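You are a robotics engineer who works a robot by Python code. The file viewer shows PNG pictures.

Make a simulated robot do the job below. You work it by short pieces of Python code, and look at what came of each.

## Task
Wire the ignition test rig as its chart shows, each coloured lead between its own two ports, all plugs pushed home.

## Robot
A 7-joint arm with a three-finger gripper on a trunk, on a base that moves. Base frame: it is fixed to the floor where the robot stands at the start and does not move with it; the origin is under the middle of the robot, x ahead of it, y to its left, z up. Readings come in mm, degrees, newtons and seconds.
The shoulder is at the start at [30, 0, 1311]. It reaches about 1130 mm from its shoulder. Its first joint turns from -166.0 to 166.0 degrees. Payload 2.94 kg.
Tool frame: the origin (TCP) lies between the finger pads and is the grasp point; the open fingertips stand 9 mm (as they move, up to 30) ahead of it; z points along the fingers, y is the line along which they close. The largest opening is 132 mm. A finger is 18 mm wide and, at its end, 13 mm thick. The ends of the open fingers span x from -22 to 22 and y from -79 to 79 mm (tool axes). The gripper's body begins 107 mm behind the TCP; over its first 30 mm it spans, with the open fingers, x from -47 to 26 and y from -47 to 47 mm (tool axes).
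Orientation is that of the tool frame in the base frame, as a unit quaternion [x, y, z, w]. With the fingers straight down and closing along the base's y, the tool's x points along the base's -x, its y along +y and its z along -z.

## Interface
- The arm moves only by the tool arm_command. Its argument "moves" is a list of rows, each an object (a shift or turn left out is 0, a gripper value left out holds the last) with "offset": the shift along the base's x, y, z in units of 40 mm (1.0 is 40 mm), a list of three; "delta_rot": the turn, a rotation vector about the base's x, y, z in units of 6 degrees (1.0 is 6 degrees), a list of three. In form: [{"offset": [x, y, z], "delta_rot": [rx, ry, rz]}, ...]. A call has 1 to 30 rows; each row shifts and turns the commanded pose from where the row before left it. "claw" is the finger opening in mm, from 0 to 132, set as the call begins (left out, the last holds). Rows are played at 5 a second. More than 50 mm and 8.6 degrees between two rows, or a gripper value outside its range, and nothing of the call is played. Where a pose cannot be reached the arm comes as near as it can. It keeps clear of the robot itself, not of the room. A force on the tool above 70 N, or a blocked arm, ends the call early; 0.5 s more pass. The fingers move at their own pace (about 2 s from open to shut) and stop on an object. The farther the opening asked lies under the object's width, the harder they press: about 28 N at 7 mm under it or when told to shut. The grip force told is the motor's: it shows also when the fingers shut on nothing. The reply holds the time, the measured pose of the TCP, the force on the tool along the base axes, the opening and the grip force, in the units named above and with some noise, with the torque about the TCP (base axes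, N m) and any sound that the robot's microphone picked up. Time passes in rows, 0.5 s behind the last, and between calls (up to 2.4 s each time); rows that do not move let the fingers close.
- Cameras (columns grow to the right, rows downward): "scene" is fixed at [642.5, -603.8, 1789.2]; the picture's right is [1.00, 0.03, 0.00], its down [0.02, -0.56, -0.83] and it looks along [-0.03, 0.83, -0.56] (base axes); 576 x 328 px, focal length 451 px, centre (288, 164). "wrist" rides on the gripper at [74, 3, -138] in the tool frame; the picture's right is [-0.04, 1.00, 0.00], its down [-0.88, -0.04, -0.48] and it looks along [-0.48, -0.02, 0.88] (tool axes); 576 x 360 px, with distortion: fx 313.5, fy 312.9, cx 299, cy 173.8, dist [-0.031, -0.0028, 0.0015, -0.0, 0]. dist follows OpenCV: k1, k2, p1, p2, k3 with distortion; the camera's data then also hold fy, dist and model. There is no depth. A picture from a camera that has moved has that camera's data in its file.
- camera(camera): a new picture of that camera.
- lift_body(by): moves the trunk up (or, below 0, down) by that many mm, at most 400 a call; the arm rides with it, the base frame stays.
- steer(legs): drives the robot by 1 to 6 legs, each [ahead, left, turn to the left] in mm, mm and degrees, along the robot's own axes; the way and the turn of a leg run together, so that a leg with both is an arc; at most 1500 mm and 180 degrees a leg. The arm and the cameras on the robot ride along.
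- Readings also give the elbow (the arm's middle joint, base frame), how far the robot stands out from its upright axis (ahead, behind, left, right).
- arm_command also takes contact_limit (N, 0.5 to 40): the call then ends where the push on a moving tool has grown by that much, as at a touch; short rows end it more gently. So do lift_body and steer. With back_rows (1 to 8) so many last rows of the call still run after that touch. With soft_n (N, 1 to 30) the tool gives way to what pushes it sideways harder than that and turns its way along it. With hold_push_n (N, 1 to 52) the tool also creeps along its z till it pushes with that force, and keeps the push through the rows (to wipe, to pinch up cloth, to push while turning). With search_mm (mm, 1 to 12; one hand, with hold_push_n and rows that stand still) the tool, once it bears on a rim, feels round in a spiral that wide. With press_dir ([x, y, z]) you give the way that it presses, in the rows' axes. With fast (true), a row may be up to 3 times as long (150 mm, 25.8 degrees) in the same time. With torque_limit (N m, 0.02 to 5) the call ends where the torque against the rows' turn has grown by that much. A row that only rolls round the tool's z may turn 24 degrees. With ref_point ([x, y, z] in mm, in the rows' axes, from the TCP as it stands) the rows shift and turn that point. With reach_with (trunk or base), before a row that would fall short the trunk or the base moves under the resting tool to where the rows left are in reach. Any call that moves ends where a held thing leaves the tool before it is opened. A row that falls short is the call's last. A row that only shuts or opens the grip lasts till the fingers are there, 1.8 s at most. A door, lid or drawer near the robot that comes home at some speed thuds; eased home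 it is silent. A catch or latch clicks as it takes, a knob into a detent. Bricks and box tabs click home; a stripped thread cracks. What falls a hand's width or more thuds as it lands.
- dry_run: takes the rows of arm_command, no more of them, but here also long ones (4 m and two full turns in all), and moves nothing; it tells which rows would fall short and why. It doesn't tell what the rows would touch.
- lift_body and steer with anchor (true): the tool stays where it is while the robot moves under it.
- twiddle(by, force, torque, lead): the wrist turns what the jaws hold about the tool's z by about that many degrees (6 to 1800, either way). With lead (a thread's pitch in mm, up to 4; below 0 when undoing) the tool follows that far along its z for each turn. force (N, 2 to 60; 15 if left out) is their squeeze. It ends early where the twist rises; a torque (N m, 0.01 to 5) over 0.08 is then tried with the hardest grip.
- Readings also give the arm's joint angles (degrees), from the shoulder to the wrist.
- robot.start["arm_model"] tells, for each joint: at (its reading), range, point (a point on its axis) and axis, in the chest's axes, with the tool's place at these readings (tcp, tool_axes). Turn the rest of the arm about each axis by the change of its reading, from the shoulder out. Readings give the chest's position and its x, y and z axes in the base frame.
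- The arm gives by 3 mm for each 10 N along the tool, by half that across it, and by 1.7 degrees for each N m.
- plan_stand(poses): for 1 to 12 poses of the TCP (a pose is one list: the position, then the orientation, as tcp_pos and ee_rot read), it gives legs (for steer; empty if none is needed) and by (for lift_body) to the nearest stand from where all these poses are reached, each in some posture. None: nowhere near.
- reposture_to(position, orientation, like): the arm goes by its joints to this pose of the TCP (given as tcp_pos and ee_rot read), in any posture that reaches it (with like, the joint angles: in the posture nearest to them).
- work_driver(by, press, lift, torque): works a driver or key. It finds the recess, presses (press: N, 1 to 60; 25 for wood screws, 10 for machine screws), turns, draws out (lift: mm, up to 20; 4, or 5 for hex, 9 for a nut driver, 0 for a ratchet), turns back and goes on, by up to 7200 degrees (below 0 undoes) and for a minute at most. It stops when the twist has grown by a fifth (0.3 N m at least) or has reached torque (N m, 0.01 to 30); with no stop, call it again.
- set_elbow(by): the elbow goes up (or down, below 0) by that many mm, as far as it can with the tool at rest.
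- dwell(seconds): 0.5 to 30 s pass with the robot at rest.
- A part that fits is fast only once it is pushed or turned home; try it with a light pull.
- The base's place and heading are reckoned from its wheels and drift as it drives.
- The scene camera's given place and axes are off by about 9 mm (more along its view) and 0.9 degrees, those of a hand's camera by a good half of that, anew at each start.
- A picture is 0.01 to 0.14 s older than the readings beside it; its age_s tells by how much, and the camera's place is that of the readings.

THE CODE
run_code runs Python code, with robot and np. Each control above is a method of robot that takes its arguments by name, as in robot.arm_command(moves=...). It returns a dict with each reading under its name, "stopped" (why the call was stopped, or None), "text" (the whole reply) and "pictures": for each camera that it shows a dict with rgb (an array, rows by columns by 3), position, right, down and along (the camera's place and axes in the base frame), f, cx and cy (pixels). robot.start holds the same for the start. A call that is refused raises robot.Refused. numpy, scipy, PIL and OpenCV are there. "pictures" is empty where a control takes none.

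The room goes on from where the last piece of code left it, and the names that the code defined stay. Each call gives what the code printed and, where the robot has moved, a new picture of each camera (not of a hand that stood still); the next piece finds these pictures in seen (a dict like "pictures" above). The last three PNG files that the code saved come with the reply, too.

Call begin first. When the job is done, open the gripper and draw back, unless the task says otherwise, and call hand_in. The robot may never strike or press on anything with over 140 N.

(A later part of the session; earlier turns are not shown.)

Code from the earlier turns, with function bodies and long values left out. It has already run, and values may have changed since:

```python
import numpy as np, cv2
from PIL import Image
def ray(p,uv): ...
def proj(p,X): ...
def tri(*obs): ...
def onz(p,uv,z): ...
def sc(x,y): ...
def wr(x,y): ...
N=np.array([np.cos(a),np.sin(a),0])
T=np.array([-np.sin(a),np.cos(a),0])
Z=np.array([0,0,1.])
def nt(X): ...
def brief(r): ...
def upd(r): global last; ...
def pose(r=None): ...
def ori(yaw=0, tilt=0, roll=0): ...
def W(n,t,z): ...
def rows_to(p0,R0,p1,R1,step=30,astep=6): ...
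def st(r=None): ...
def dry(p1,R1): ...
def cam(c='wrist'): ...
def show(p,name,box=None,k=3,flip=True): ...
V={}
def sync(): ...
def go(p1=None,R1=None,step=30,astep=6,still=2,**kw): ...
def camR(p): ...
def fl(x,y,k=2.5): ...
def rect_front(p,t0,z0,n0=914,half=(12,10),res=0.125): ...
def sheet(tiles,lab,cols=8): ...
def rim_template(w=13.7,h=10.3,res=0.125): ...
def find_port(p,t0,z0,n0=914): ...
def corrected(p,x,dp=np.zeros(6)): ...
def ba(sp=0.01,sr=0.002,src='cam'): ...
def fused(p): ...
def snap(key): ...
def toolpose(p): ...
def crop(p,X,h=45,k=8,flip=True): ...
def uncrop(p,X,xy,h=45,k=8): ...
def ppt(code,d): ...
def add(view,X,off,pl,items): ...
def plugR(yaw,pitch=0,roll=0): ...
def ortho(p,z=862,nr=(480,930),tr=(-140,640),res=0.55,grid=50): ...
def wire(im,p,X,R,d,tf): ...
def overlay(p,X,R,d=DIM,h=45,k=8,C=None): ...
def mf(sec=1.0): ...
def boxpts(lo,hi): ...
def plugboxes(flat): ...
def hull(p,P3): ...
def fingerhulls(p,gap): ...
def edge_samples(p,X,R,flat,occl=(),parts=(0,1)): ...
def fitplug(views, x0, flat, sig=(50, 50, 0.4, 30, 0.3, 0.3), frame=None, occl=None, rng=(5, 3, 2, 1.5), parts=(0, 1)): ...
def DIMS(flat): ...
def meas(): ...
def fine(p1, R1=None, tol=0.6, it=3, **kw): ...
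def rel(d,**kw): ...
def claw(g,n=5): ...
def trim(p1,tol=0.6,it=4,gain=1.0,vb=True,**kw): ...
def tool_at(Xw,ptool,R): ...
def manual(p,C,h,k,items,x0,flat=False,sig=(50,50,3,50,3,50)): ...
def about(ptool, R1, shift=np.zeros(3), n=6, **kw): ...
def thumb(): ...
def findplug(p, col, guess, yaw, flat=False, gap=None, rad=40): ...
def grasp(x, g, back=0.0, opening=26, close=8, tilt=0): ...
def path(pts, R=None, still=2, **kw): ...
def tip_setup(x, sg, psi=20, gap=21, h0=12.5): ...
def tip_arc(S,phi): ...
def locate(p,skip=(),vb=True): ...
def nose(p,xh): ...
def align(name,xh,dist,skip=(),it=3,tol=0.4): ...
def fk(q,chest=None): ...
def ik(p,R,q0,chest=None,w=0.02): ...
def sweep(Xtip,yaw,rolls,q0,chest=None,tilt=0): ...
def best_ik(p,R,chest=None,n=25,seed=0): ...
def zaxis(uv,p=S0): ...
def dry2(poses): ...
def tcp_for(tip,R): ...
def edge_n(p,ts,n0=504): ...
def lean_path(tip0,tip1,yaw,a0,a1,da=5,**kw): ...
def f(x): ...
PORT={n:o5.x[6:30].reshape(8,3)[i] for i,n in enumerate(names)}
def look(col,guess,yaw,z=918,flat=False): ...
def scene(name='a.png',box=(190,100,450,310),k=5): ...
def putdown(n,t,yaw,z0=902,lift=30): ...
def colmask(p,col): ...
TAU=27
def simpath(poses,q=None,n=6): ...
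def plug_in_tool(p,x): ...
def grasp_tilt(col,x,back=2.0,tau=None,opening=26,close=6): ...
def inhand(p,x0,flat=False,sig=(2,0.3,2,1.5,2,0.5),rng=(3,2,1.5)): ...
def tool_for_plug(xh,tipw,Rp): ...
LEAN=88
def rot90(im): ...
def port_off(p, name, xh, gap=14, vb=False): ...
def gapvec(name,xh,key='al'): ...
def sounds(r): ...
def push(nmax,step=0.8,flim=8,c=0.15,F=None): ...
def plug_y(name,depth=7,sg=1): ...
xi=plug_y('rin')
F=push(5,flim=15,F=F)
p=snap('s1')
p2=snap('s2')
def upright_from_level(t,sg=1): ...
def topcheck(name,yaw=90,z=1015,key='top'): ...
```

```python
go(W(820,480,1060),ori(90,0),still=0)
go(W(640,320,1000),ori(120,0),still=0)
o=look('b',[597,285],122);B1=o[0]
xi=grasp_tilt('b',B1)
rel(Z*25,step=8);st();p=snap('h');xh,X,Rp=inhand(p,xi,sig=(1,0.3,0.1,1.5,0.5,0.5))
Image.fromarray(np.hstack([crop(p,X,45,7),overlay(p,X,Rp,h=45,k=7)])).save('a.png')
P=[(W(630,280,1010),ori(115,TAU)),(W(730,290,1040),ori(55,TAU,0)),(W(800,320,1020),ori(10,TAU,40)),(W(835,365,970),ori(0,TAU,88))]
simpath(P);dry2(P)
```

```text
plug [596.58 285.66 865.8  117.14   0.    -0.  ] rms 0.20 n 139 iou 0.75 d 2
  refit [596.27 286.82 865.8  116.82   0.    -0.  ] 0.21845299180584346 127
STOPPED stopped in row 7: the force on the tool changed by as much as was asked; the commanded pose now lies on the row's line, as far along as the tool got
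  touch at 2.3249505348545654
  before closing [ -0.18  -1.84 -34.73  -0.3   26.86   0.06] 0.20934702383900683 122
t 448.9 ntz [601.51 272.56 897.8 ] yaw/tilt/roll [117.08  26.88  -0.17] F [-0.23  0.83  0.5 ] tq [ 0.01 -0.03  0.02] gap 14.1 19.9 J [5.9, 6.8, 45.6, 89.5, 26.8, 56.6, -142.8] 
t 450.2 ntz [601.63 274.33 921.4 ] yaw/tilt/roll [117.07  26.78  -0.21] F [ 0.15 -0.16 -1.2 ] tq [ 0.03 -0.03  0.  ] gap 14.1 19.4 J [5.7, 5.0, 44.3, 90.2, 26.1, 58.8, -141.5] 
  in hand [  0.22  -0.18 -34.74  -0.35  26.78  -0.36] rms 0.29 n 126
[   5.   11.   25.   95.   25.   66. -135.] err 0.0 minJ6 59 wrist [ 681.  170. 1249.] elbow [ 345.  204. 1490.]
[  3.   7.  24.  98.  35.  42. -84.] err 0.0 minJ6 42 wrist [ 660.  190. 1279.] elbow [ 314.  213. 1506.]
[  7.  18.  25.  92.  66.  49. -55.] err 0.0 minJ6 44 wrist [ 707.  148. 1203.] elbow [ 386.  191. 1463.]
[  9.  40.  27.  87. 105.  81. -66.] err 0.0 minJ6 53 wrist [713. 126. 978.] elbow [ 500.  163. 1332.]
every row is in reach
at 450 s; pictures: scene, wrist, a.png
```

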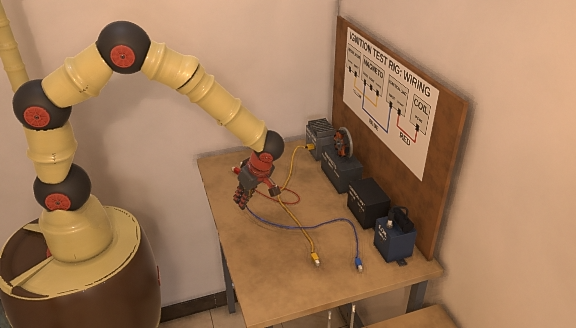

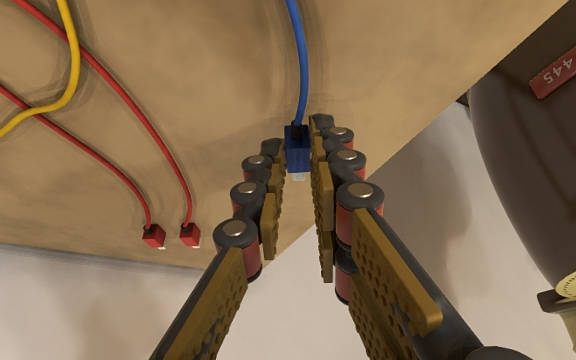

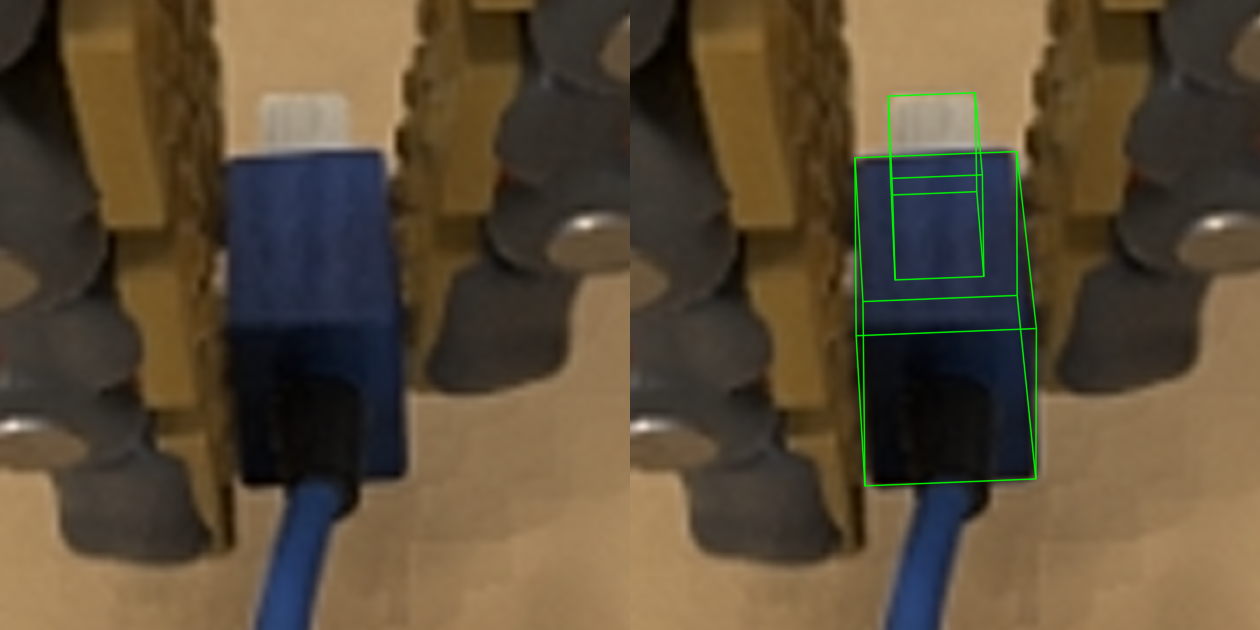

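```python
for q,R in P[:-1]: go(q,R,step=20,astep=5,still=0);st()
go(*P[-1],step=20,astep=5);st()
scene('b.png',box=(190,100,450,310),k=5)
```

```text
t 451.7 ntz [ 634.07  280.83 1006.3 ] yaw/tilt/roll [115.36  27.04   0.18] F [0.46 0.68 0.1 ] tq [0.04 0.04 0.  ] gap 14.1 20.0 J [4.9, 3.9, 38.3, 86.6, 24.8, 67.9, -134.1] 
t 454.6 ntz [ 732.4   291.21 1038.3 ] yaw/tilt/roll [54.74 27.4  -0.01] F [ 0.11 -0.57 -0.6 ] tq [-0.01 -0.01  0.  ] gap 14.1 19.9 J [3.0, -0.5, 36.7, 90.6, 34.9, 43.7, -82.6] 
t 457.5 ntz [ 801.49  320.56 1018.9 ] yaw/tilt/roll [ 9.95 27.21 40.34] F [ 0.67  0.07 -0.7 ] tq [-0.   -0.01 -0.01] gap 14.4 19.8 J [6.9, 11.2, 36.6, 84.9, 65.0, 49.5, -53.8] 
t 460.1 ntz [834.79 365.32 969.1 ] yaw/tilt/roll [-4.51 22.67 88.03] F [ 0.05 -0.44 -0.4 ] tq [-0.01  0.03 -0.01] gap 14.4 20.0 J [8.8, 30.3, 45.8, 74.7, 104.3, 80.4, -62.9]
at 460 s; pictures: scene, wrist, b.png
```

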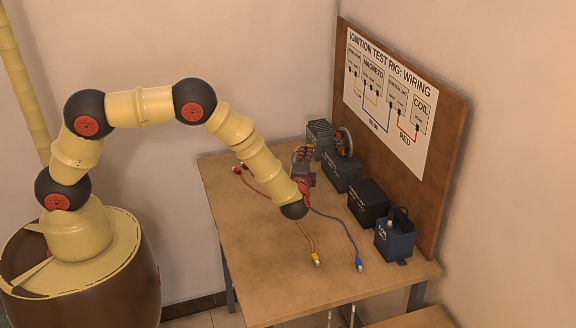

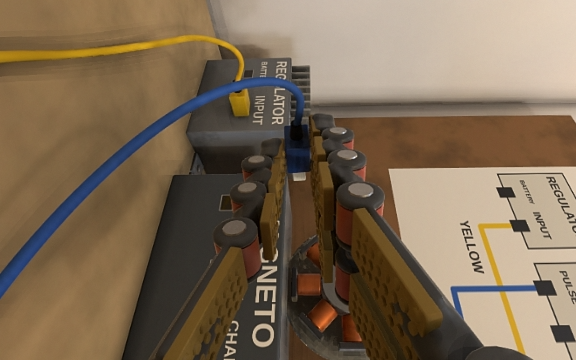

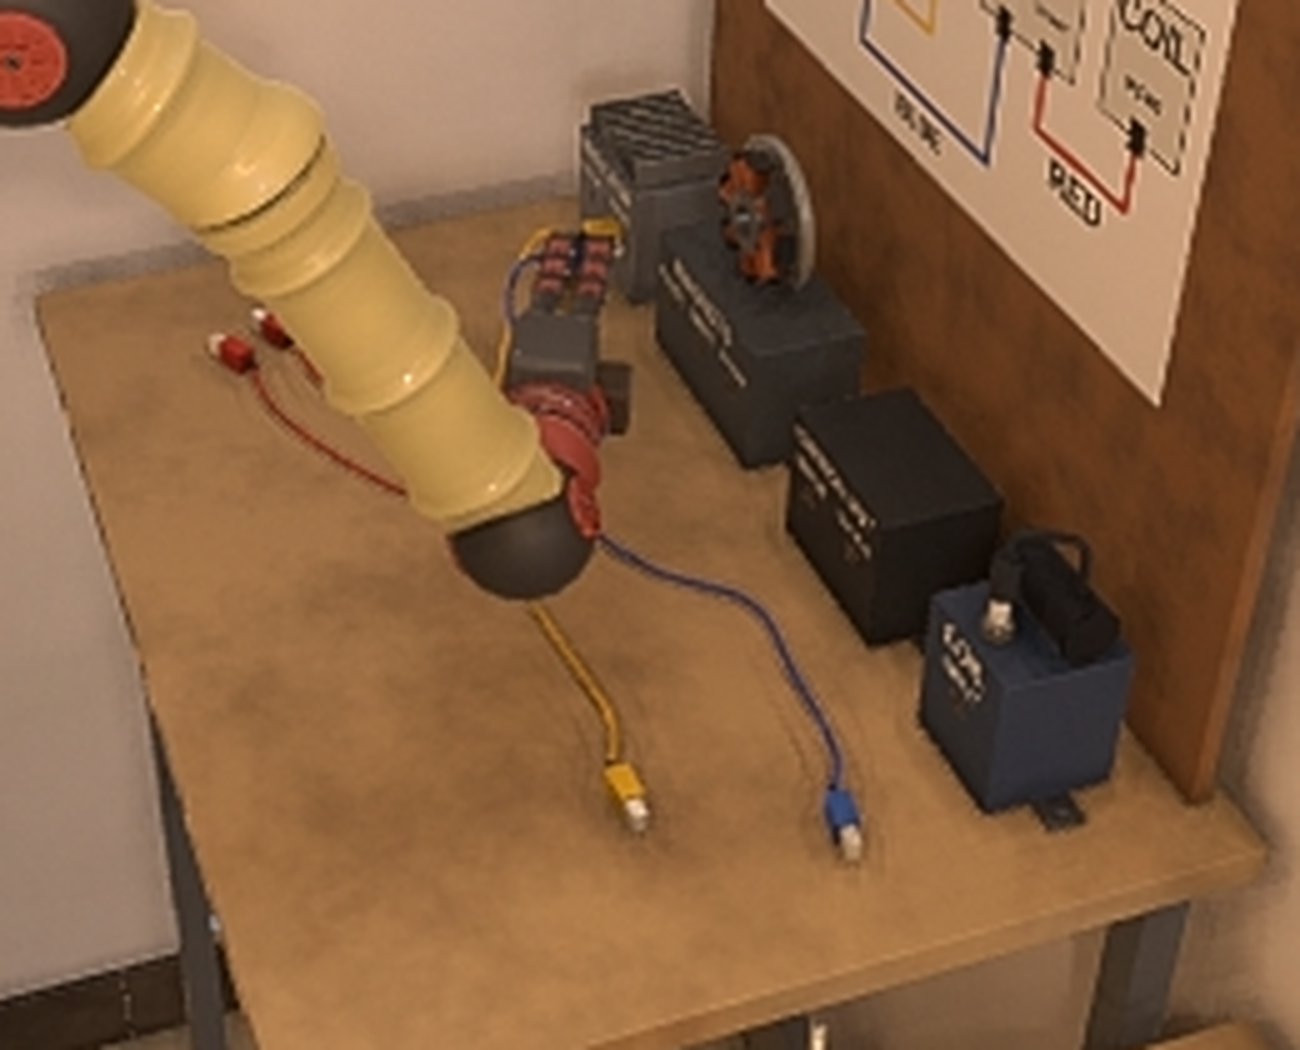

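```python
def approach(name,xh,sg=1,lean=None):
    lean=LEAN if lean is None else lean
    xh,X,Rp=inhand(snap('h'),xh,sig=(1,0.5,0.1,1.5,0.7,0.7));xa=xh.copy();xa[3]*=0.5;xa[5]=0
    q,R=tool_for_plug(xa,W(*PORT[name])-N*22+T*2*sg+Z*2,plugR(0,0,lean*sg))
    go(q+Z*25,R,step=12);r=go(q,R,step=3,contact_limit=3,still=3);st();print(mf(0.5))
    if r['stopped']: raise RuntimeError('touched')
    p=snap('i1');xh,X,Rp=inhand(p,xh,sig=(1,0.5,0.1,1.5,0.5,0.5));ims=[overlay(p,X,Rp,h=40,k=6,C=nose(p,xh))]
    e,p=gapvec(name,xh)
    if max(abs(e[1:]))>6: raise RuntimeError('far off')
    rel(W(e[0]-12,e[1],e[2]),step=4,still=3);e,p=gapvec(name,xh);ims.append(crop(p,nose(p,xh),40,6))
    rel(W(e[0]-6,np.clip(e[1]*.8,-2,2),np.clip(e[2]*.8,-2,2)),step=3,still=3);e,p=gapvec(name,xh);ims.append(crop(p,nose(p,xh),40,6))
    Image.fromarray(np.hstack(ims)).save('a.png');st();return xh,e
xh,e=approach('pulse',xh)
```

```text
in hand [  0.17  -0.16 -34.74   0.43  26.76  -0.63] rms 0.34 n 126
t 464.0 ntz [850.78 368.81 907.8 ] yaw/tilt/roll [-4.51 22.67 88.03] F [-0.4   0.36  0.  ] tq [ 0.    0.   -0.02] gap 14.4 19.7 J [8.3, 38.9, 45.5, 68.2, 105.1, 80.6, -64.8] 
[-0.02  0.17 -0.39]
  in hand [  0.14  -0.15 -34.73   0.03  26.72  -0.61] rms 0.35 n 126
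  port-nose [22.92 -1.19  3.74] fit 0.85 port shift [0.   2.75 2.5 ]
  port-nose [10.23  0.03 -0.64] fit 0.78 port shift [-0.    1.88  2.75]
  port-nose [6.77 1.21 0.03] fit 0.80 port shift [-0.    2.12  2.25]
t 466.9 ntz [867.48 364.69 911.3 ] yaw/tilt/roll [-4.51 22.67 88.03] F [0.49 0.46 0.5 ] tq [ 0.    0.01 -0.02] gap 14.2 20.2 J [8.3, 40.5, 44.1, 66.2, 104.8, 80.1, -62.9]
at 467 s; pictures: scene, wrist, a.png
```

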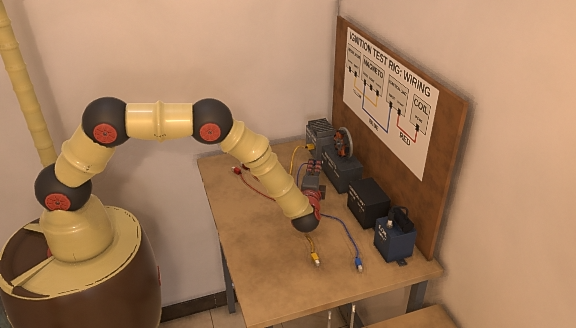

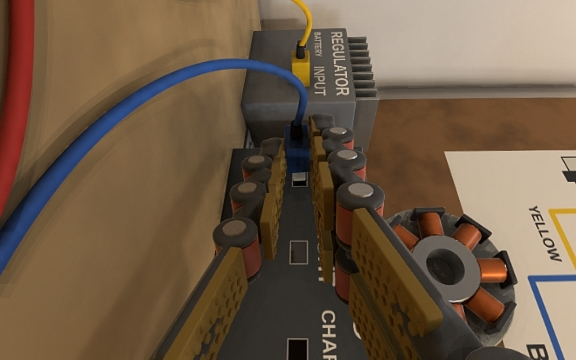

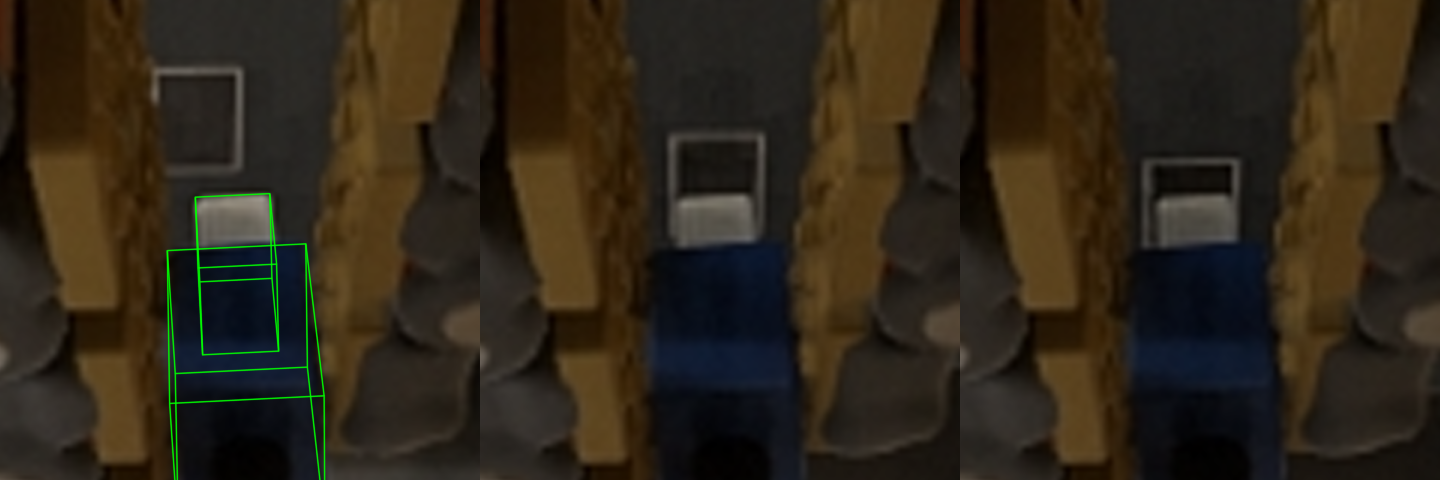

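```python
def enter(name,xh,e,dz=0.5):
    rel(W(0,0.6*e[1],0.6*e[2]+dz),still=2)
    r=rel(N*(e[0]+2.5),step=0.8,contact_limit=4,still=2);st()
    F=push(12,flim=8.5)
    p=snap('i2');d=nt(nose(p,xh))-PORT[name];print('nose',d);return crop(p,nose(p,xh),35,10),d
im,d=enter('pulse',xh,e);Image.fromarray(im).save('a.png')
```

```text
t 470.6 ntz [876.09 366.64 911.  ] yaw/tilt/roll [-4.51 22.67 88.03] F [ 0.6  -0.11 -0.4 ] tq [-0.03  0.01 -0.02] gap 14.2 19.9 J [8.1, 41.4, 43.4, 65.1, 104.8, 79.8, -62.1] 
  cmd [877.08 365.81 914.67] at [875.13 365.5  910.2 ] F [-0.26  0.08 -0.35] tq [ 0.03 -0.03  0.01]
  cmd [877.88 365.81 914.67] at [878.36 366.44 910.8 ] F [-1.47  0.19  1.73] tq [ 0.08 -0.09  0.09]
  cmd [878.68 365.81 914.93] at [878.38 366.22 910.7 ] F [-3.58  0.05  1.72] tq [ 0.09 -0.08  0.13]
  cmd [879.48 365.81 915.19] at [878.66 366.12 910.9 ] F [-3.66  1.26  0.64] tq [ 0.04 -0.04  0.17]
  cmd [880.28 366.   915.29] at [878.82 365.95 911.5 ] F [-4.94  0.04  0.7 ] tq [ 0.04 -0.03  0.18]
  cmd [881.08 366.   915.39] at [879.17 366.04 911.5 ] F [-5.41 -1.7   0.22] tq [0.01 0.01 0.08]
  cmd [881.88 365.74 915.39] at [879.39 364.89 912.2 ] F [-6.64 -0.59  0.18] tq [ 0.01 -0.07  0.16]
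  cmd [882.68 365.74 915.39] at [882.1 365.6 911.3] F [-5.86  0.62  0.97] tq [0.04 0.   0.17]
  cmd [883.48 365.83 915.54] at [882.41 365.59 911.3 ] F [-5.85 -0.29 -0.16] tq [ 0.01 -0.    0.16]
  cmd [884.28 365.83 915.54] at [882.58 365.74 911.3 ] F [-6.18 -1.73 -0.38] tq [ 0.04 -0.01  0.12]
  cmd [885.08 365.57 915.54] at [882.61 367.01 910.7 ] F [-8.36 -0.42  0.38] tq [-0.   -0.03  0.19]
  cmd [885.88 365.57 915.54] at [882.71 366.97 910.5 ] F [-10.47  -0.87   2.53] tq [ 0.05 -0.17  0.22]
nose [8.28 2.6  2.09]
at 482 s; pictures: scene, wrist, a.png
```

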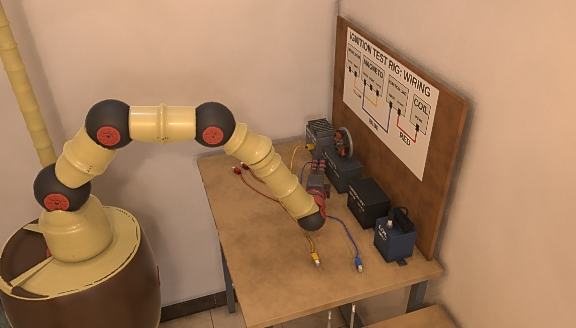

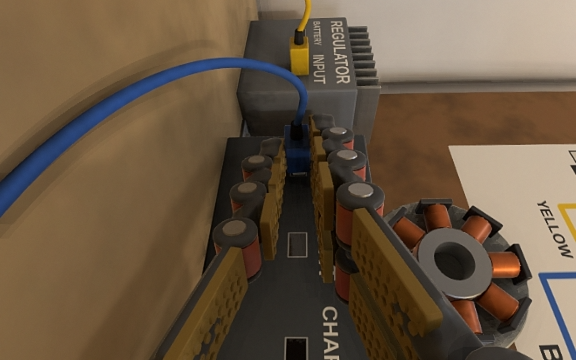

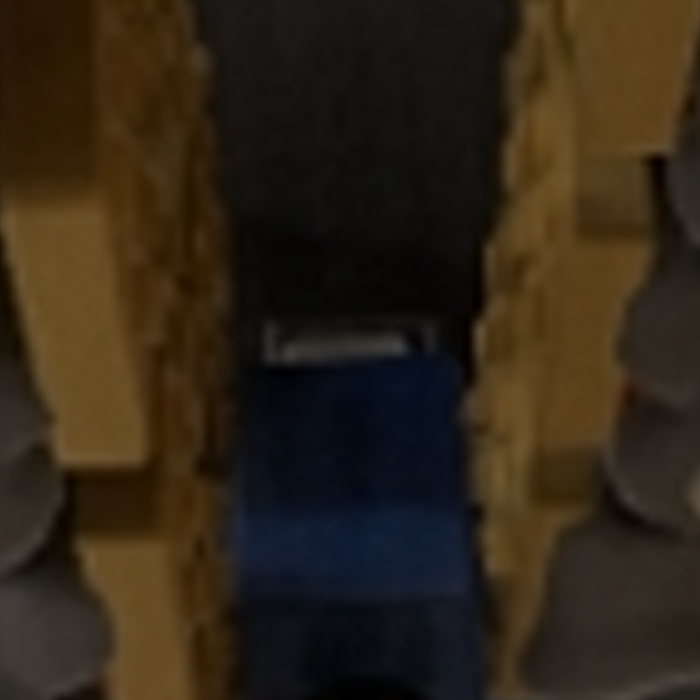

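```python
def home(name,sg=1):
    rel(-N*3.0,still=3);print(mf(0.5))
    claw(23,5);rel(-N*7.5,step=3,still=1);rel(T*12*sg,step=3,contact_limit=3,still=3)
    for i in range(2):
        xi=plug_y(name,sg=sg)
        if abs(xi[1])<0.5: break
        rel(Z*np.clip(xi[1],-3,3)*0.85*sg,step=1.5,still=3)
    im0=crop(V['j1'],W(*PORT[name])-N*15,40,8)
    claw(6,6);st();F=mf(0.5);print(F)
    F=push(22,flim=14.5,F=F)
    p=snap('i3');Image.fromarray(np.hstack([im0,crop(p,W(*PORT[name])-N*15,40,8)])).save('a.png')
home('pulse')
```

```text
[-1.94 -0.35  0.65]
  plug in tool [  7.9   -2.86 -23.58   4.91  34.87   4.52] rms 0.73
  plug in tool [ 11.2    0.23 -29.28   0.15  33.96   0.05] rms 0.42
t 491.2 ntz [875.34 377.36 911.6 ] yaw/tilt/roll [-5.05 21.72 88.21] F [ 0.28 -0.1   1.3 ] tq [ 0.   -0.04  0.02] gap 14.2 17.5 J [7.1, 41.5, 43.5, 64.9, 105.4, 79.5, -62.0] 
[0.25 0.25 0.91]
  cmd [876.18 377.57 913.24] at [875.34 377.36 911.5 ] F [-4.19 -2.07  2.73] tq [ 0.05 -0.12 -0.03]
  cmd [876.98 377.26 913.65] at [875.94 377.24 911.6 ] F [-6.63 -0.31  1.69] tq [ 0.03 -0.12  0.12]
  cmd [877.78 377.26 913.9 ] at [875.39 378.94 910.4 ] F [-7.54 -0.1   2.03] tq [ 0.05 -0.13  0.17]
  cmd [878.58 377.26 914.21] at [875.89 378.86 910.4 ] F [-8.96  0.06  2.73] tq [ 0.08 -0.13  0.18]
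  cmd [879.38 377.26 914.62] at [879.03 378.98 911.6 ] F [-10.1   -0.3    2.45] tq [ 0.06 -0.1   0.16]
  cmd [880.18 377.26 914.98] at [879.25 379.01 911.8 ] F [-11.12  -1.17   1.36] tq [ 0.03 -0.09  0.09]
  cmd [880.98 377.09 915.19] at [879.25 379.01 911.8 ] F [-11.58  -1.85   1.33] tq [ 0.04 -0.08  0.13]
  cmd [881.78 376.81 915.39] at [880.54 378.75 910.9 ] F [-10.43  -0.52   1.63] tq [-0.01 -0.05  0.13]
  cmd [882.58 376.81 915.63] at [880.95 378.7  910.9 ] F [-9.13  0.04  0.95] tq [ 0.04 -0.07  0.17]
  >> heard: snap
  cmd [883.38 376.81 915.77] at [881.79 378.39 910.7 ] F [-9.33  0.46  1.08] tq [ 0.04 -0.05  0.17]
  cmd [884.18 376.81 915.94] at [881.84 377.95 910.1 ] F [-9.29 -0.92  1.07] tq [-0.   -0.03  0.15]
  cmd [884.98 376.67 916.1 ] at [882.03 377.88 910.3 ] F [-9.78  0.33 -0.51] tq [0.01 0.01 0.17]
  cmd [885.78 376.67 916.1 ] at [882.13 377.84 910.2 ] F [-13.2   -0.61  -0.21] tq [-0.05 -0.04  0.16]
  cmd [886.58 376.58 916.1 ] at [882.22 377.81 910.2 ] F [-15.81  -0.71   0.12] tq [-0.   -0.12  0.2 ]
at 505 s; pictures: scene, wrist, a.png
```

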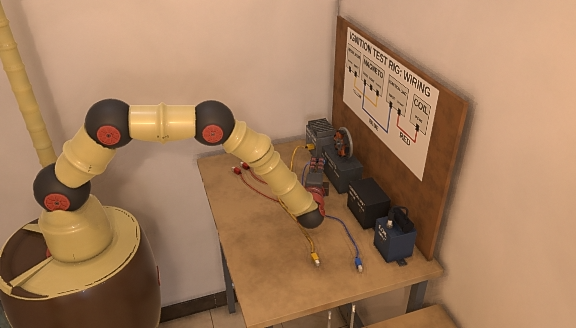

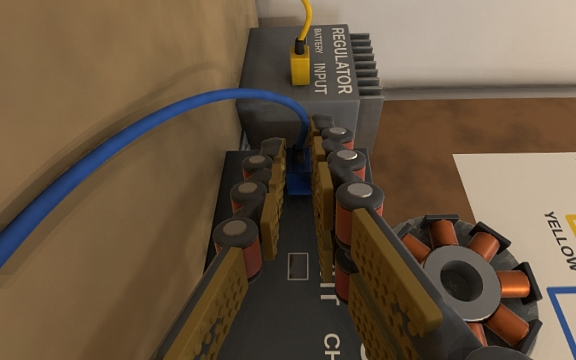

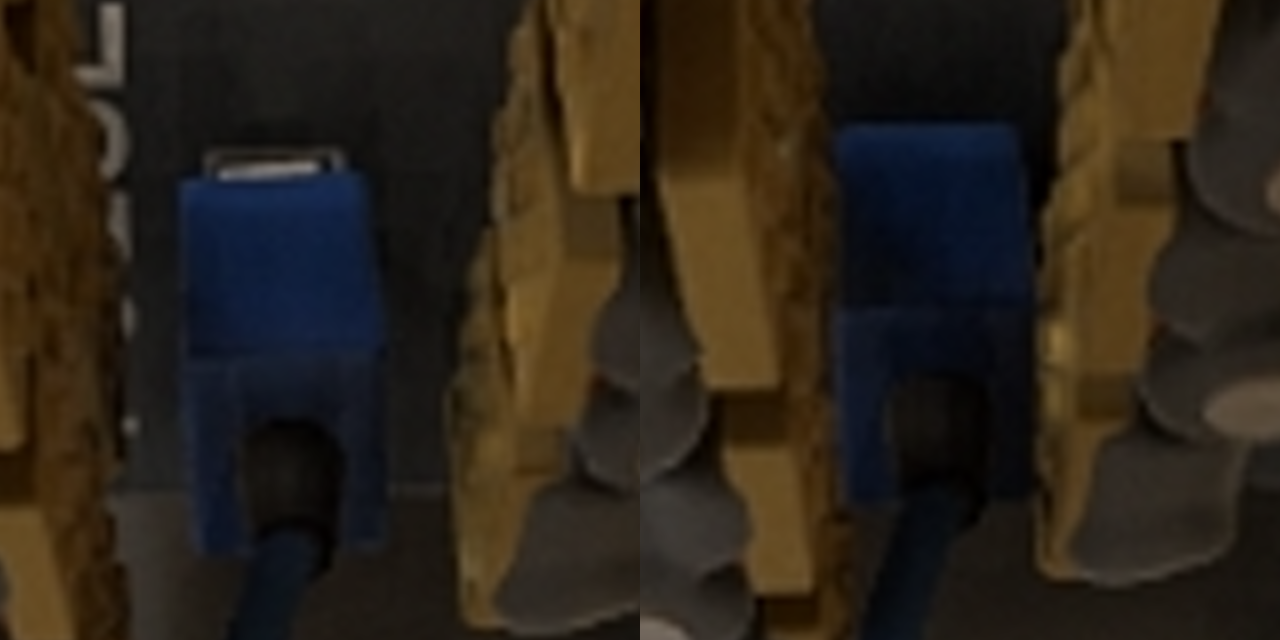

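```python
def release(name,sg=1):
    rel(-N*4.2,still=3);print(mf(0.5))
    claw(24,5);rel(-N*8-T*32*sg,step=6,still=1);rel(-N*20-T*10*sg+Z*25,step=10,still=0)
    upright_from_level(PORT[name][1],sg)
release('pulse')
Image.fromarray(topcheck('pulse',z=1020)).resize((750,900)).save('a.png')
go(W(820,400,1070),ori(90,0),still=0)
def overview(name='b.png'):
    go(W(660,250,1230),ori(0,-12),claw=132,still=3);p=snap('ov');Image.fromarray(ortho(p,z=860)).save(name);return p
p=overview()
```

```text
[-3.33  1.3  -3.8 ]
t 516.7 ntz [ 780.77  326.8  1048.1 ] yaw/tilt/roll [ 0.08 -0.11  0.02] F [0.76 0.04 0.9 ] tq [0.02 0.   0.  ] gap 23.9 0.1 J [-9.8, 19.7, 21.5, 74.9, 0.1, 63.7, 8.6] 
[ 900.56  358.02 1153.62]
at 530 s; pictures: scene, wrist, a.png, b.png
```

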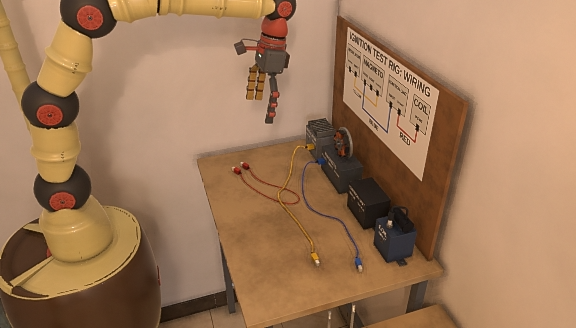

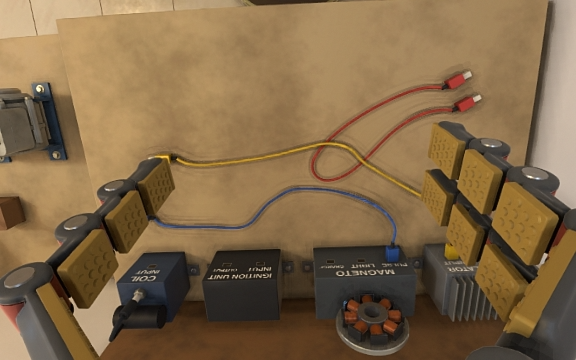

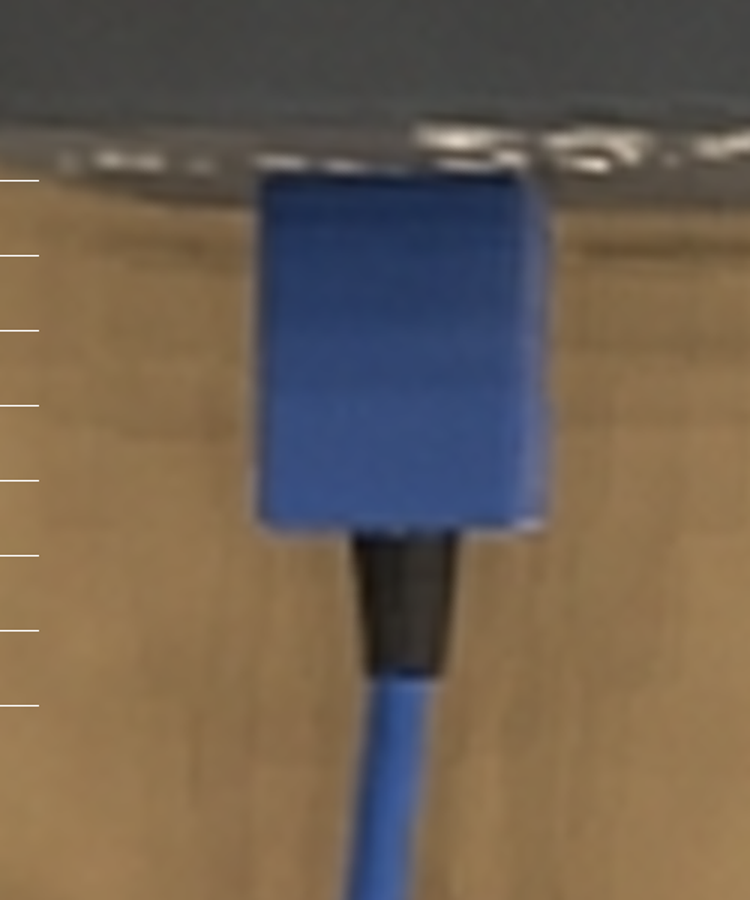

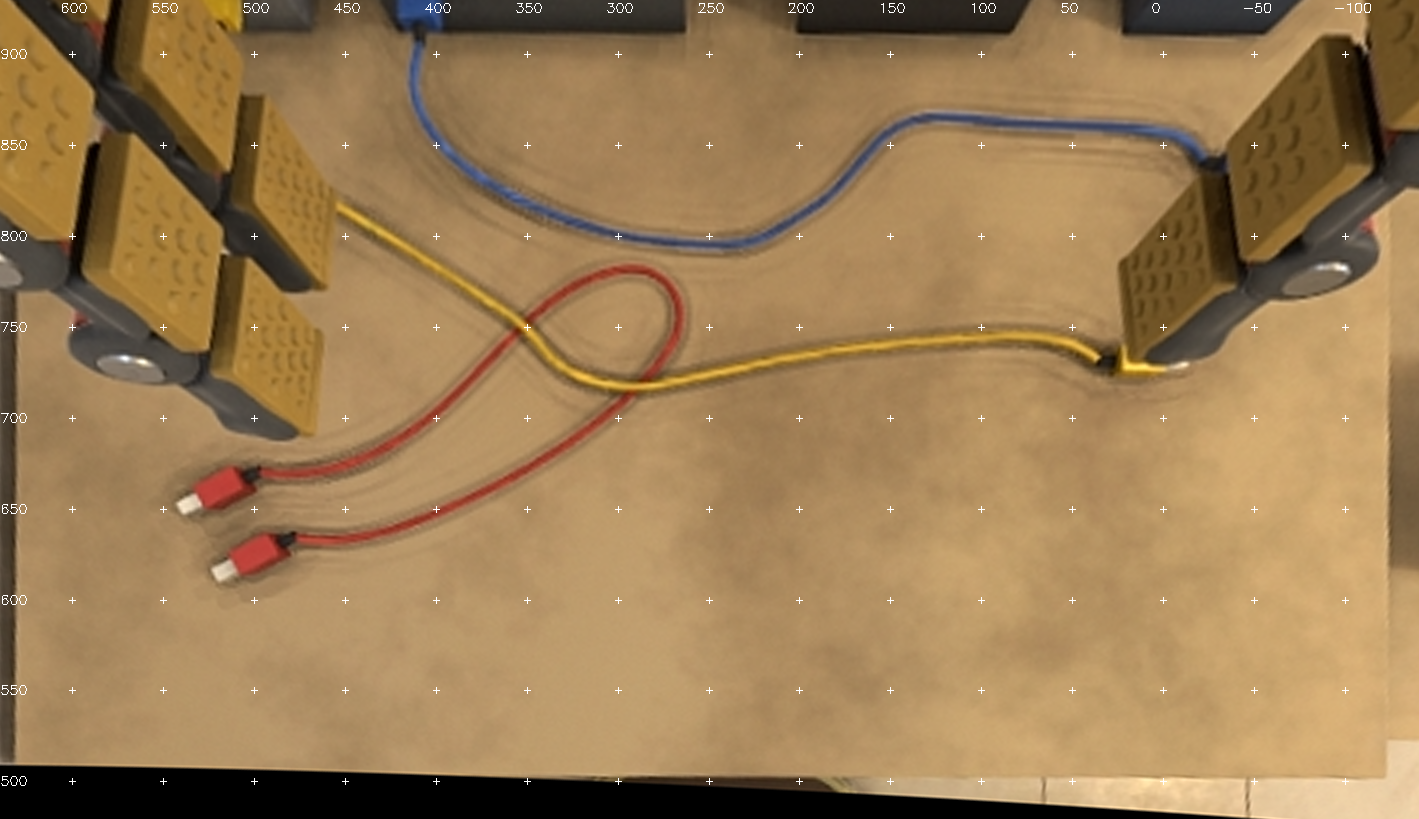

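```python
go(W(640,470,1000),ori(-60,0),claw=40,still=0)
go(W(625,500,918),ori(-65,0),still=4);p=snap('look');o=findplug(p,'r',[625,500],115,gap=40);R1=o[0].copy()
xr=R1.copy();xr[3]-=180
m=grasp(xr,4)
rel(Z*25,step=10)
for n,t,y in[(590,480,-50),(552,400,-30),(548,280,5),(558,150,45),(580,20,80)]: go(W(n,t,918),ori(y,0),step=15,astep=5,still=0)
st();scene()
```

```text
plug [629.84 490.38 865.8  117.55   0.     0.  ] rms 0.44 n 135 iou 0.73 d 10
grasp err [-1.57  0.34 -0.  ]
t 539.8 ntz [628.3  489.88 892.  ] yaw/tilt/roll [-62.29  -0.21  -0.08] F [ 0.06 -0.98 -0.6 ] tq [0.   0.01 0.  ] gap 13.6 17.8 J [-29.2, 13.9, 34.2, 91.1, 0.3, 40.3, 90.2] 
t 551.7 ntz [584.13  20.57 916.3 ] yaw/tilt/roll [79.78  0.1   0.24] F [ 0.94  0.83 -0.3 ] tq [ 0.   -0.02  0.03] gap 14.2 17.6 J [24.0, 4.6, 35.6, 100.7, 0.2, 39.1, -105.1]
at 552 s; pictures: scene, wrist, a.png
```

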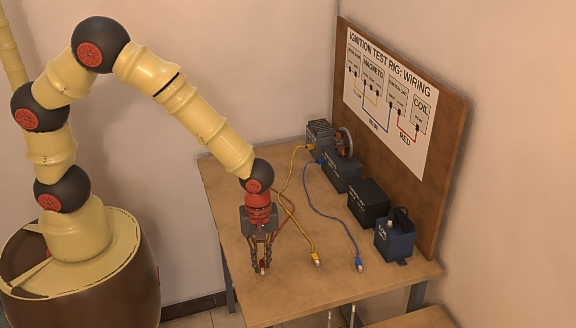

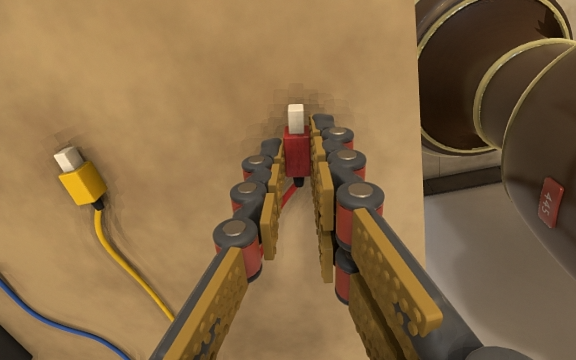

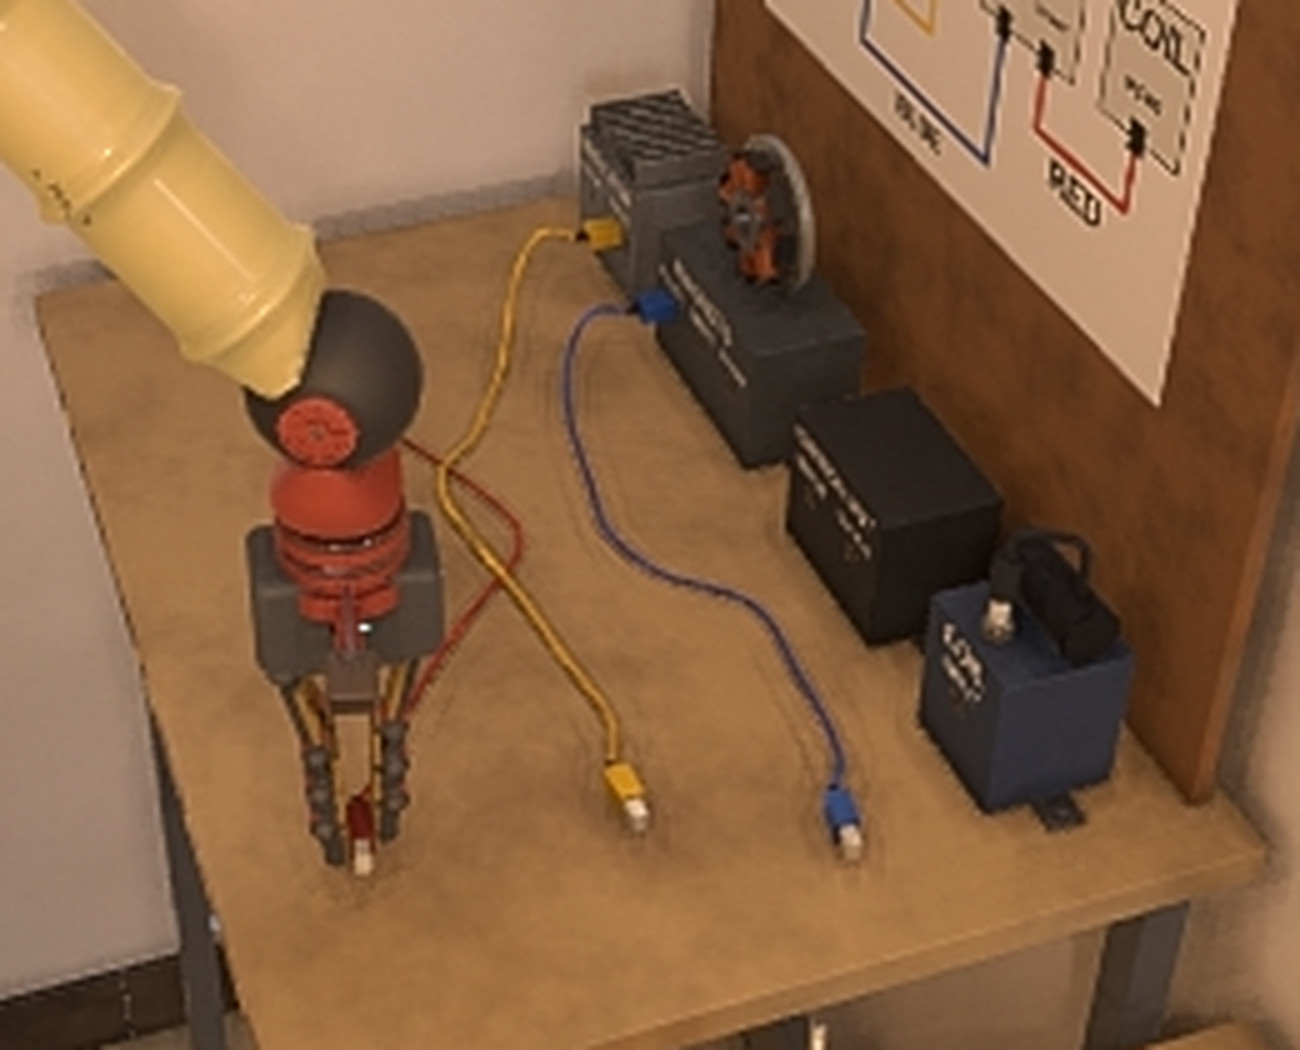

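```python
go(W(565,-75,915),ori(85,0),step=12);st();scene('a.png')
putdown(575,-60,80)
p=overview()
```

```text
t 554.2 ntz [566.75 -74.16 911.4 ] yaw/tilt/roll [85.08  0.11  0.23] F [-0.06  0.98  0.  ] tq [-0.02  0.05 -0.02] gap 14.2 17.6 J [34.2, 9.1, 34.4, 95.7, 0.1, 40.9, -120.5] 
STOPPED stopped in row 6: the force on the tool changed by as much as was asked; the commanded pose now lies on the row's line, as far along as the tool got
t 556.8 ntz [577.61 -59.72 890.8 ] yaw/tilt/roll [79.94  0.09  0.07] F [-0.43 -0.59 -0.7 ] tq [ 0.02 -0.03  0.  ] gap 14.2 17.6 J [32.2, 10.5, 35.5, 95.5, 0.2, 38.4, -113.3] stopped in row 6: the force on the tool changed by as much as was asked; the commanded pose now lies on the row's line, as far along as the tool got
at 564 s; pictures: scene, wrist, a.png, b.png
```

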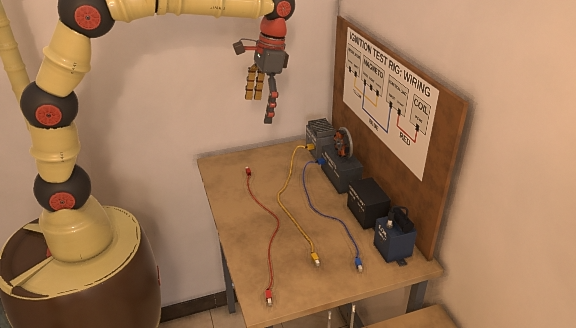

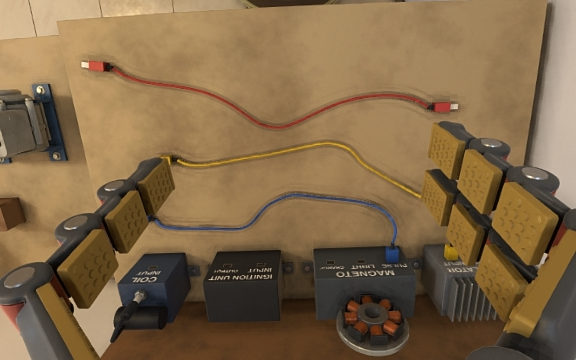

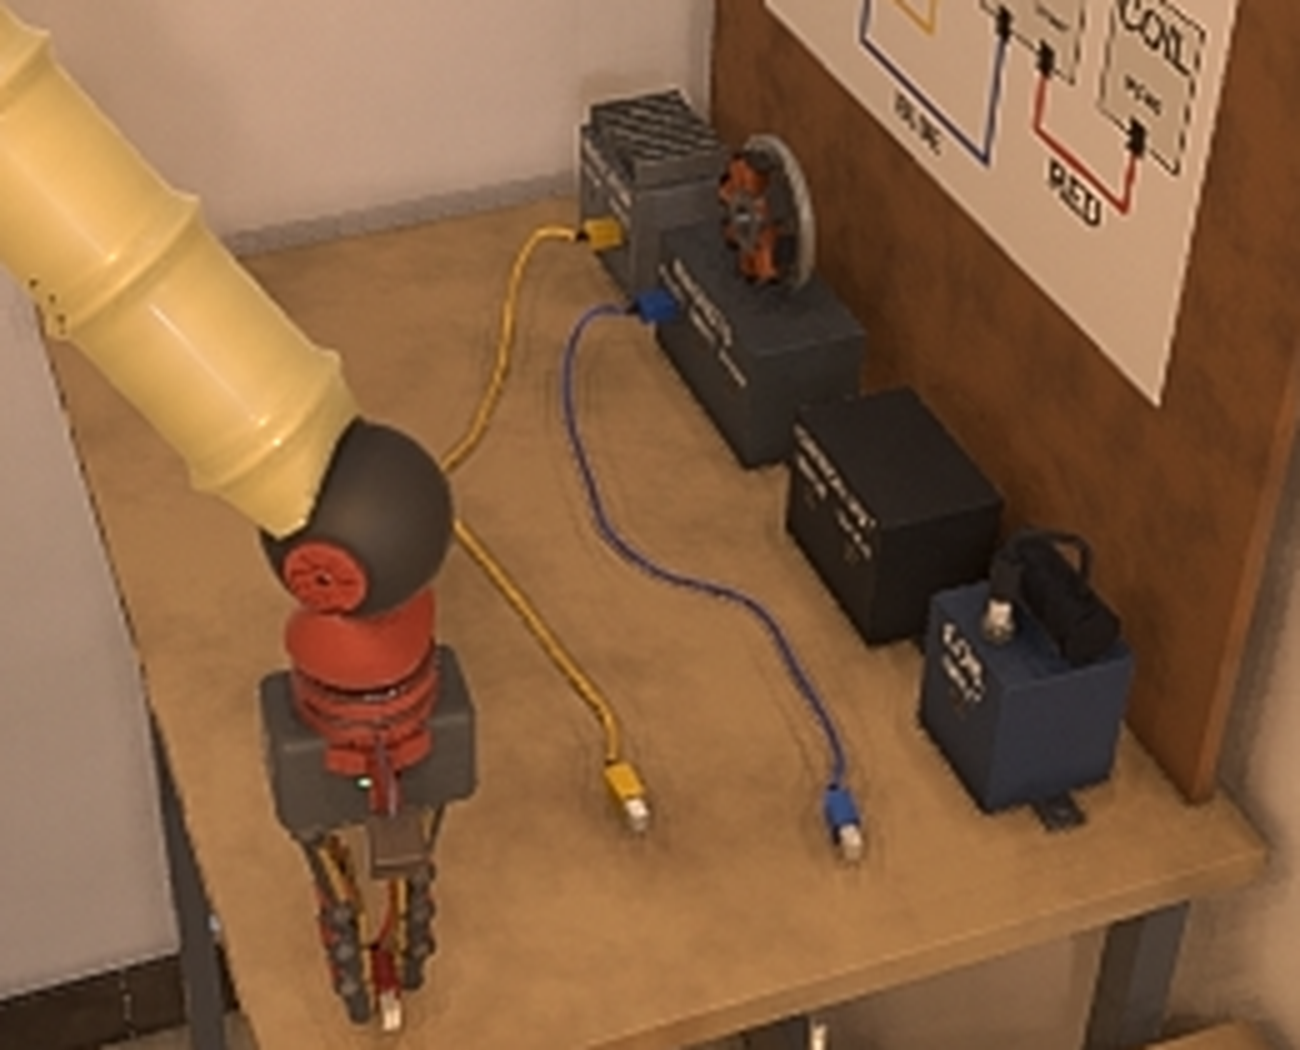

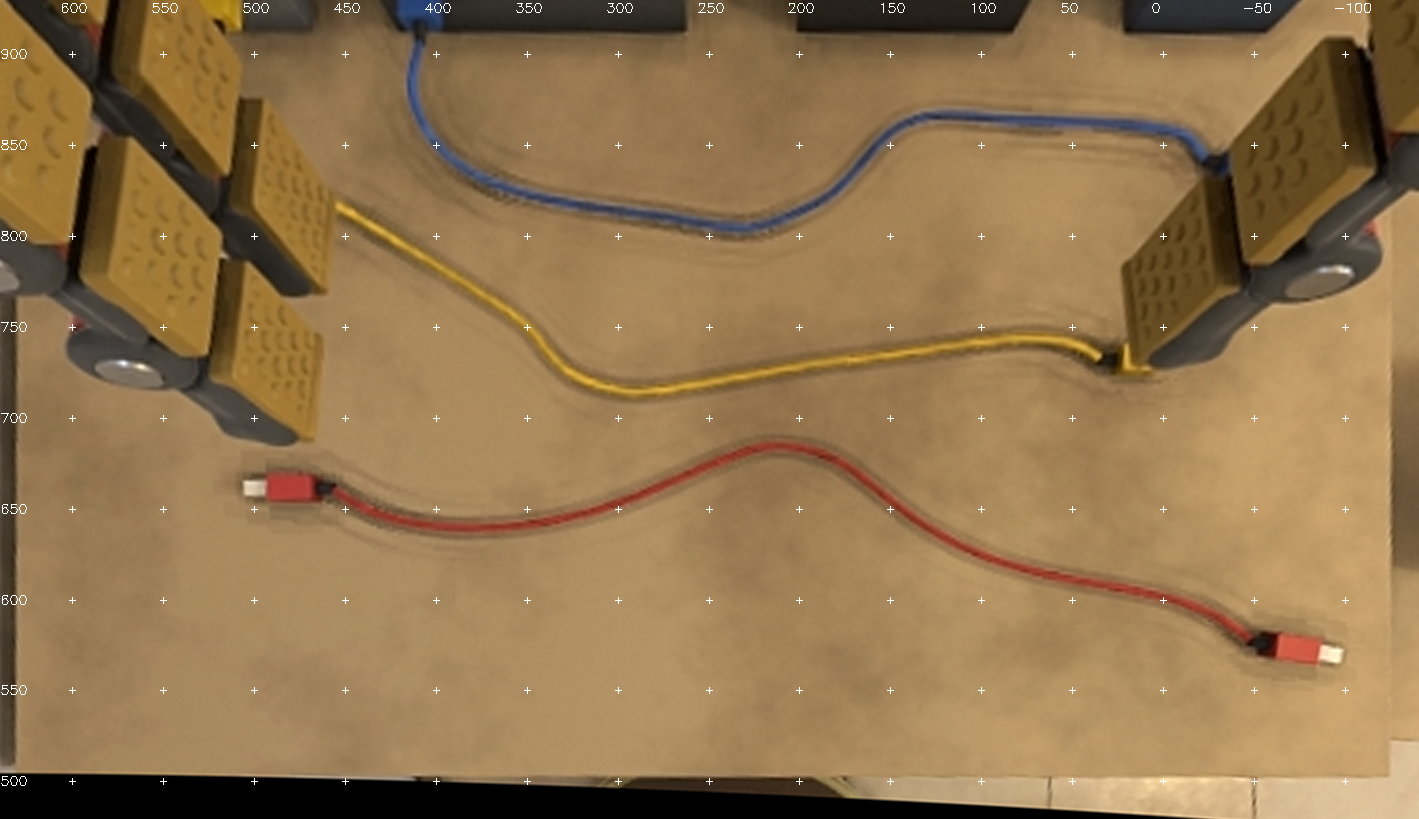

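```python
go(W(720,30,1000),ori(-80,0),claw=40,still=0)
o=look('y',[732,10],-85);Y1=o[0]
xi=grasp_tilt('y',Y1)
rel(Z*25+T*8,step=8);st();p=snap('h');xh,X,Rp=inhand(p,xi,sig=(1,0.3,0.1,1.5,0.5,0.5))
Image.fromarray(np.hstack([crop(p,X,45,7),overlay(p,X,Rp,h=45,k=7)])).save('a.png')
P=[(W(760,90,990),ori(-75,TAU)),(W(800,180,1020),ori(-35,TAU-4,15)),(W(825,240,1010),ori(0,TAU,45)),(W(835,262,970),ori(0,TAU,88))]
simpath(P);dry2(P)
```

```text
plug [731.91  18.74 865.8  -90.07   0.     0.  ] rms 0.29 n 140 iou 0.74 d 7
  refit [732.99  16.96 865.8  -90.01   0.     0.  ] 0.47102277213956734 128
STOPPED stopped in row 8: the force on the tool changed by as much as was asked; the commanded pose now lies on the row's line, as far along as the tool got
  touch at 2.0134190682091457
  before closing [  0.43  -0.55 -34.01   0.43  26.97   0.13] 0.5900220621510682 122
t 579.8 ntz [732.54  31.81 895.9 ] yaw/tilt/roll [-89.8   26.97  -0.12] F [ 0.57 -1.92  1.1 ] tq [-0.01 -0.01 -0.02] gap 13.9 21.7 J [5.9, 19.5, 36.2, 81.9, -39.0, 45.6, 111.4] 
t 581.1 ntz [733.1  39.7 923. ] yaw/tilt/roll [-89.8   26.97  -0.12] F [-0.08  0.35 -0.3 ] tq [-0.04 -0.02 -0.04] gap 13.9 20.9 J [5.1, 17.8, 35.0, 82.5, -37.5, 47.8, 110.0] 
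  in hand [ -0.07  -0.05 -34.03  -0.1   26.91   0.13] rms 0.63 n 125
[  1.  17.  25.  88. -36.  47.  98.] err 0.0 minJ6 47 wrist [ 729.  208. 1229.] elbow [ 388.  218. 1465.]
[ 3. 10. 25. 96.  0. 22. 34.] err 0.0 minJ6 22 wrist [ 678.  188. 1258.] elbow [ 338.  211. 1496.]
[ 14.  19.  29.  88.  71.  50. -56.] err 0.0 minJ6 22 wrist [ 703.   71. 1179.] elbow [ 396.  155. 1445.]
[ 18.  42.  26.  83.  96.  85. -63.] err 0.0 minJ6 56 wrist [713.  23. 978.] elbow [ 493.  101. 1321.]
every row is in reach
at 581 s; pictures: scene, wrist, a.png
```

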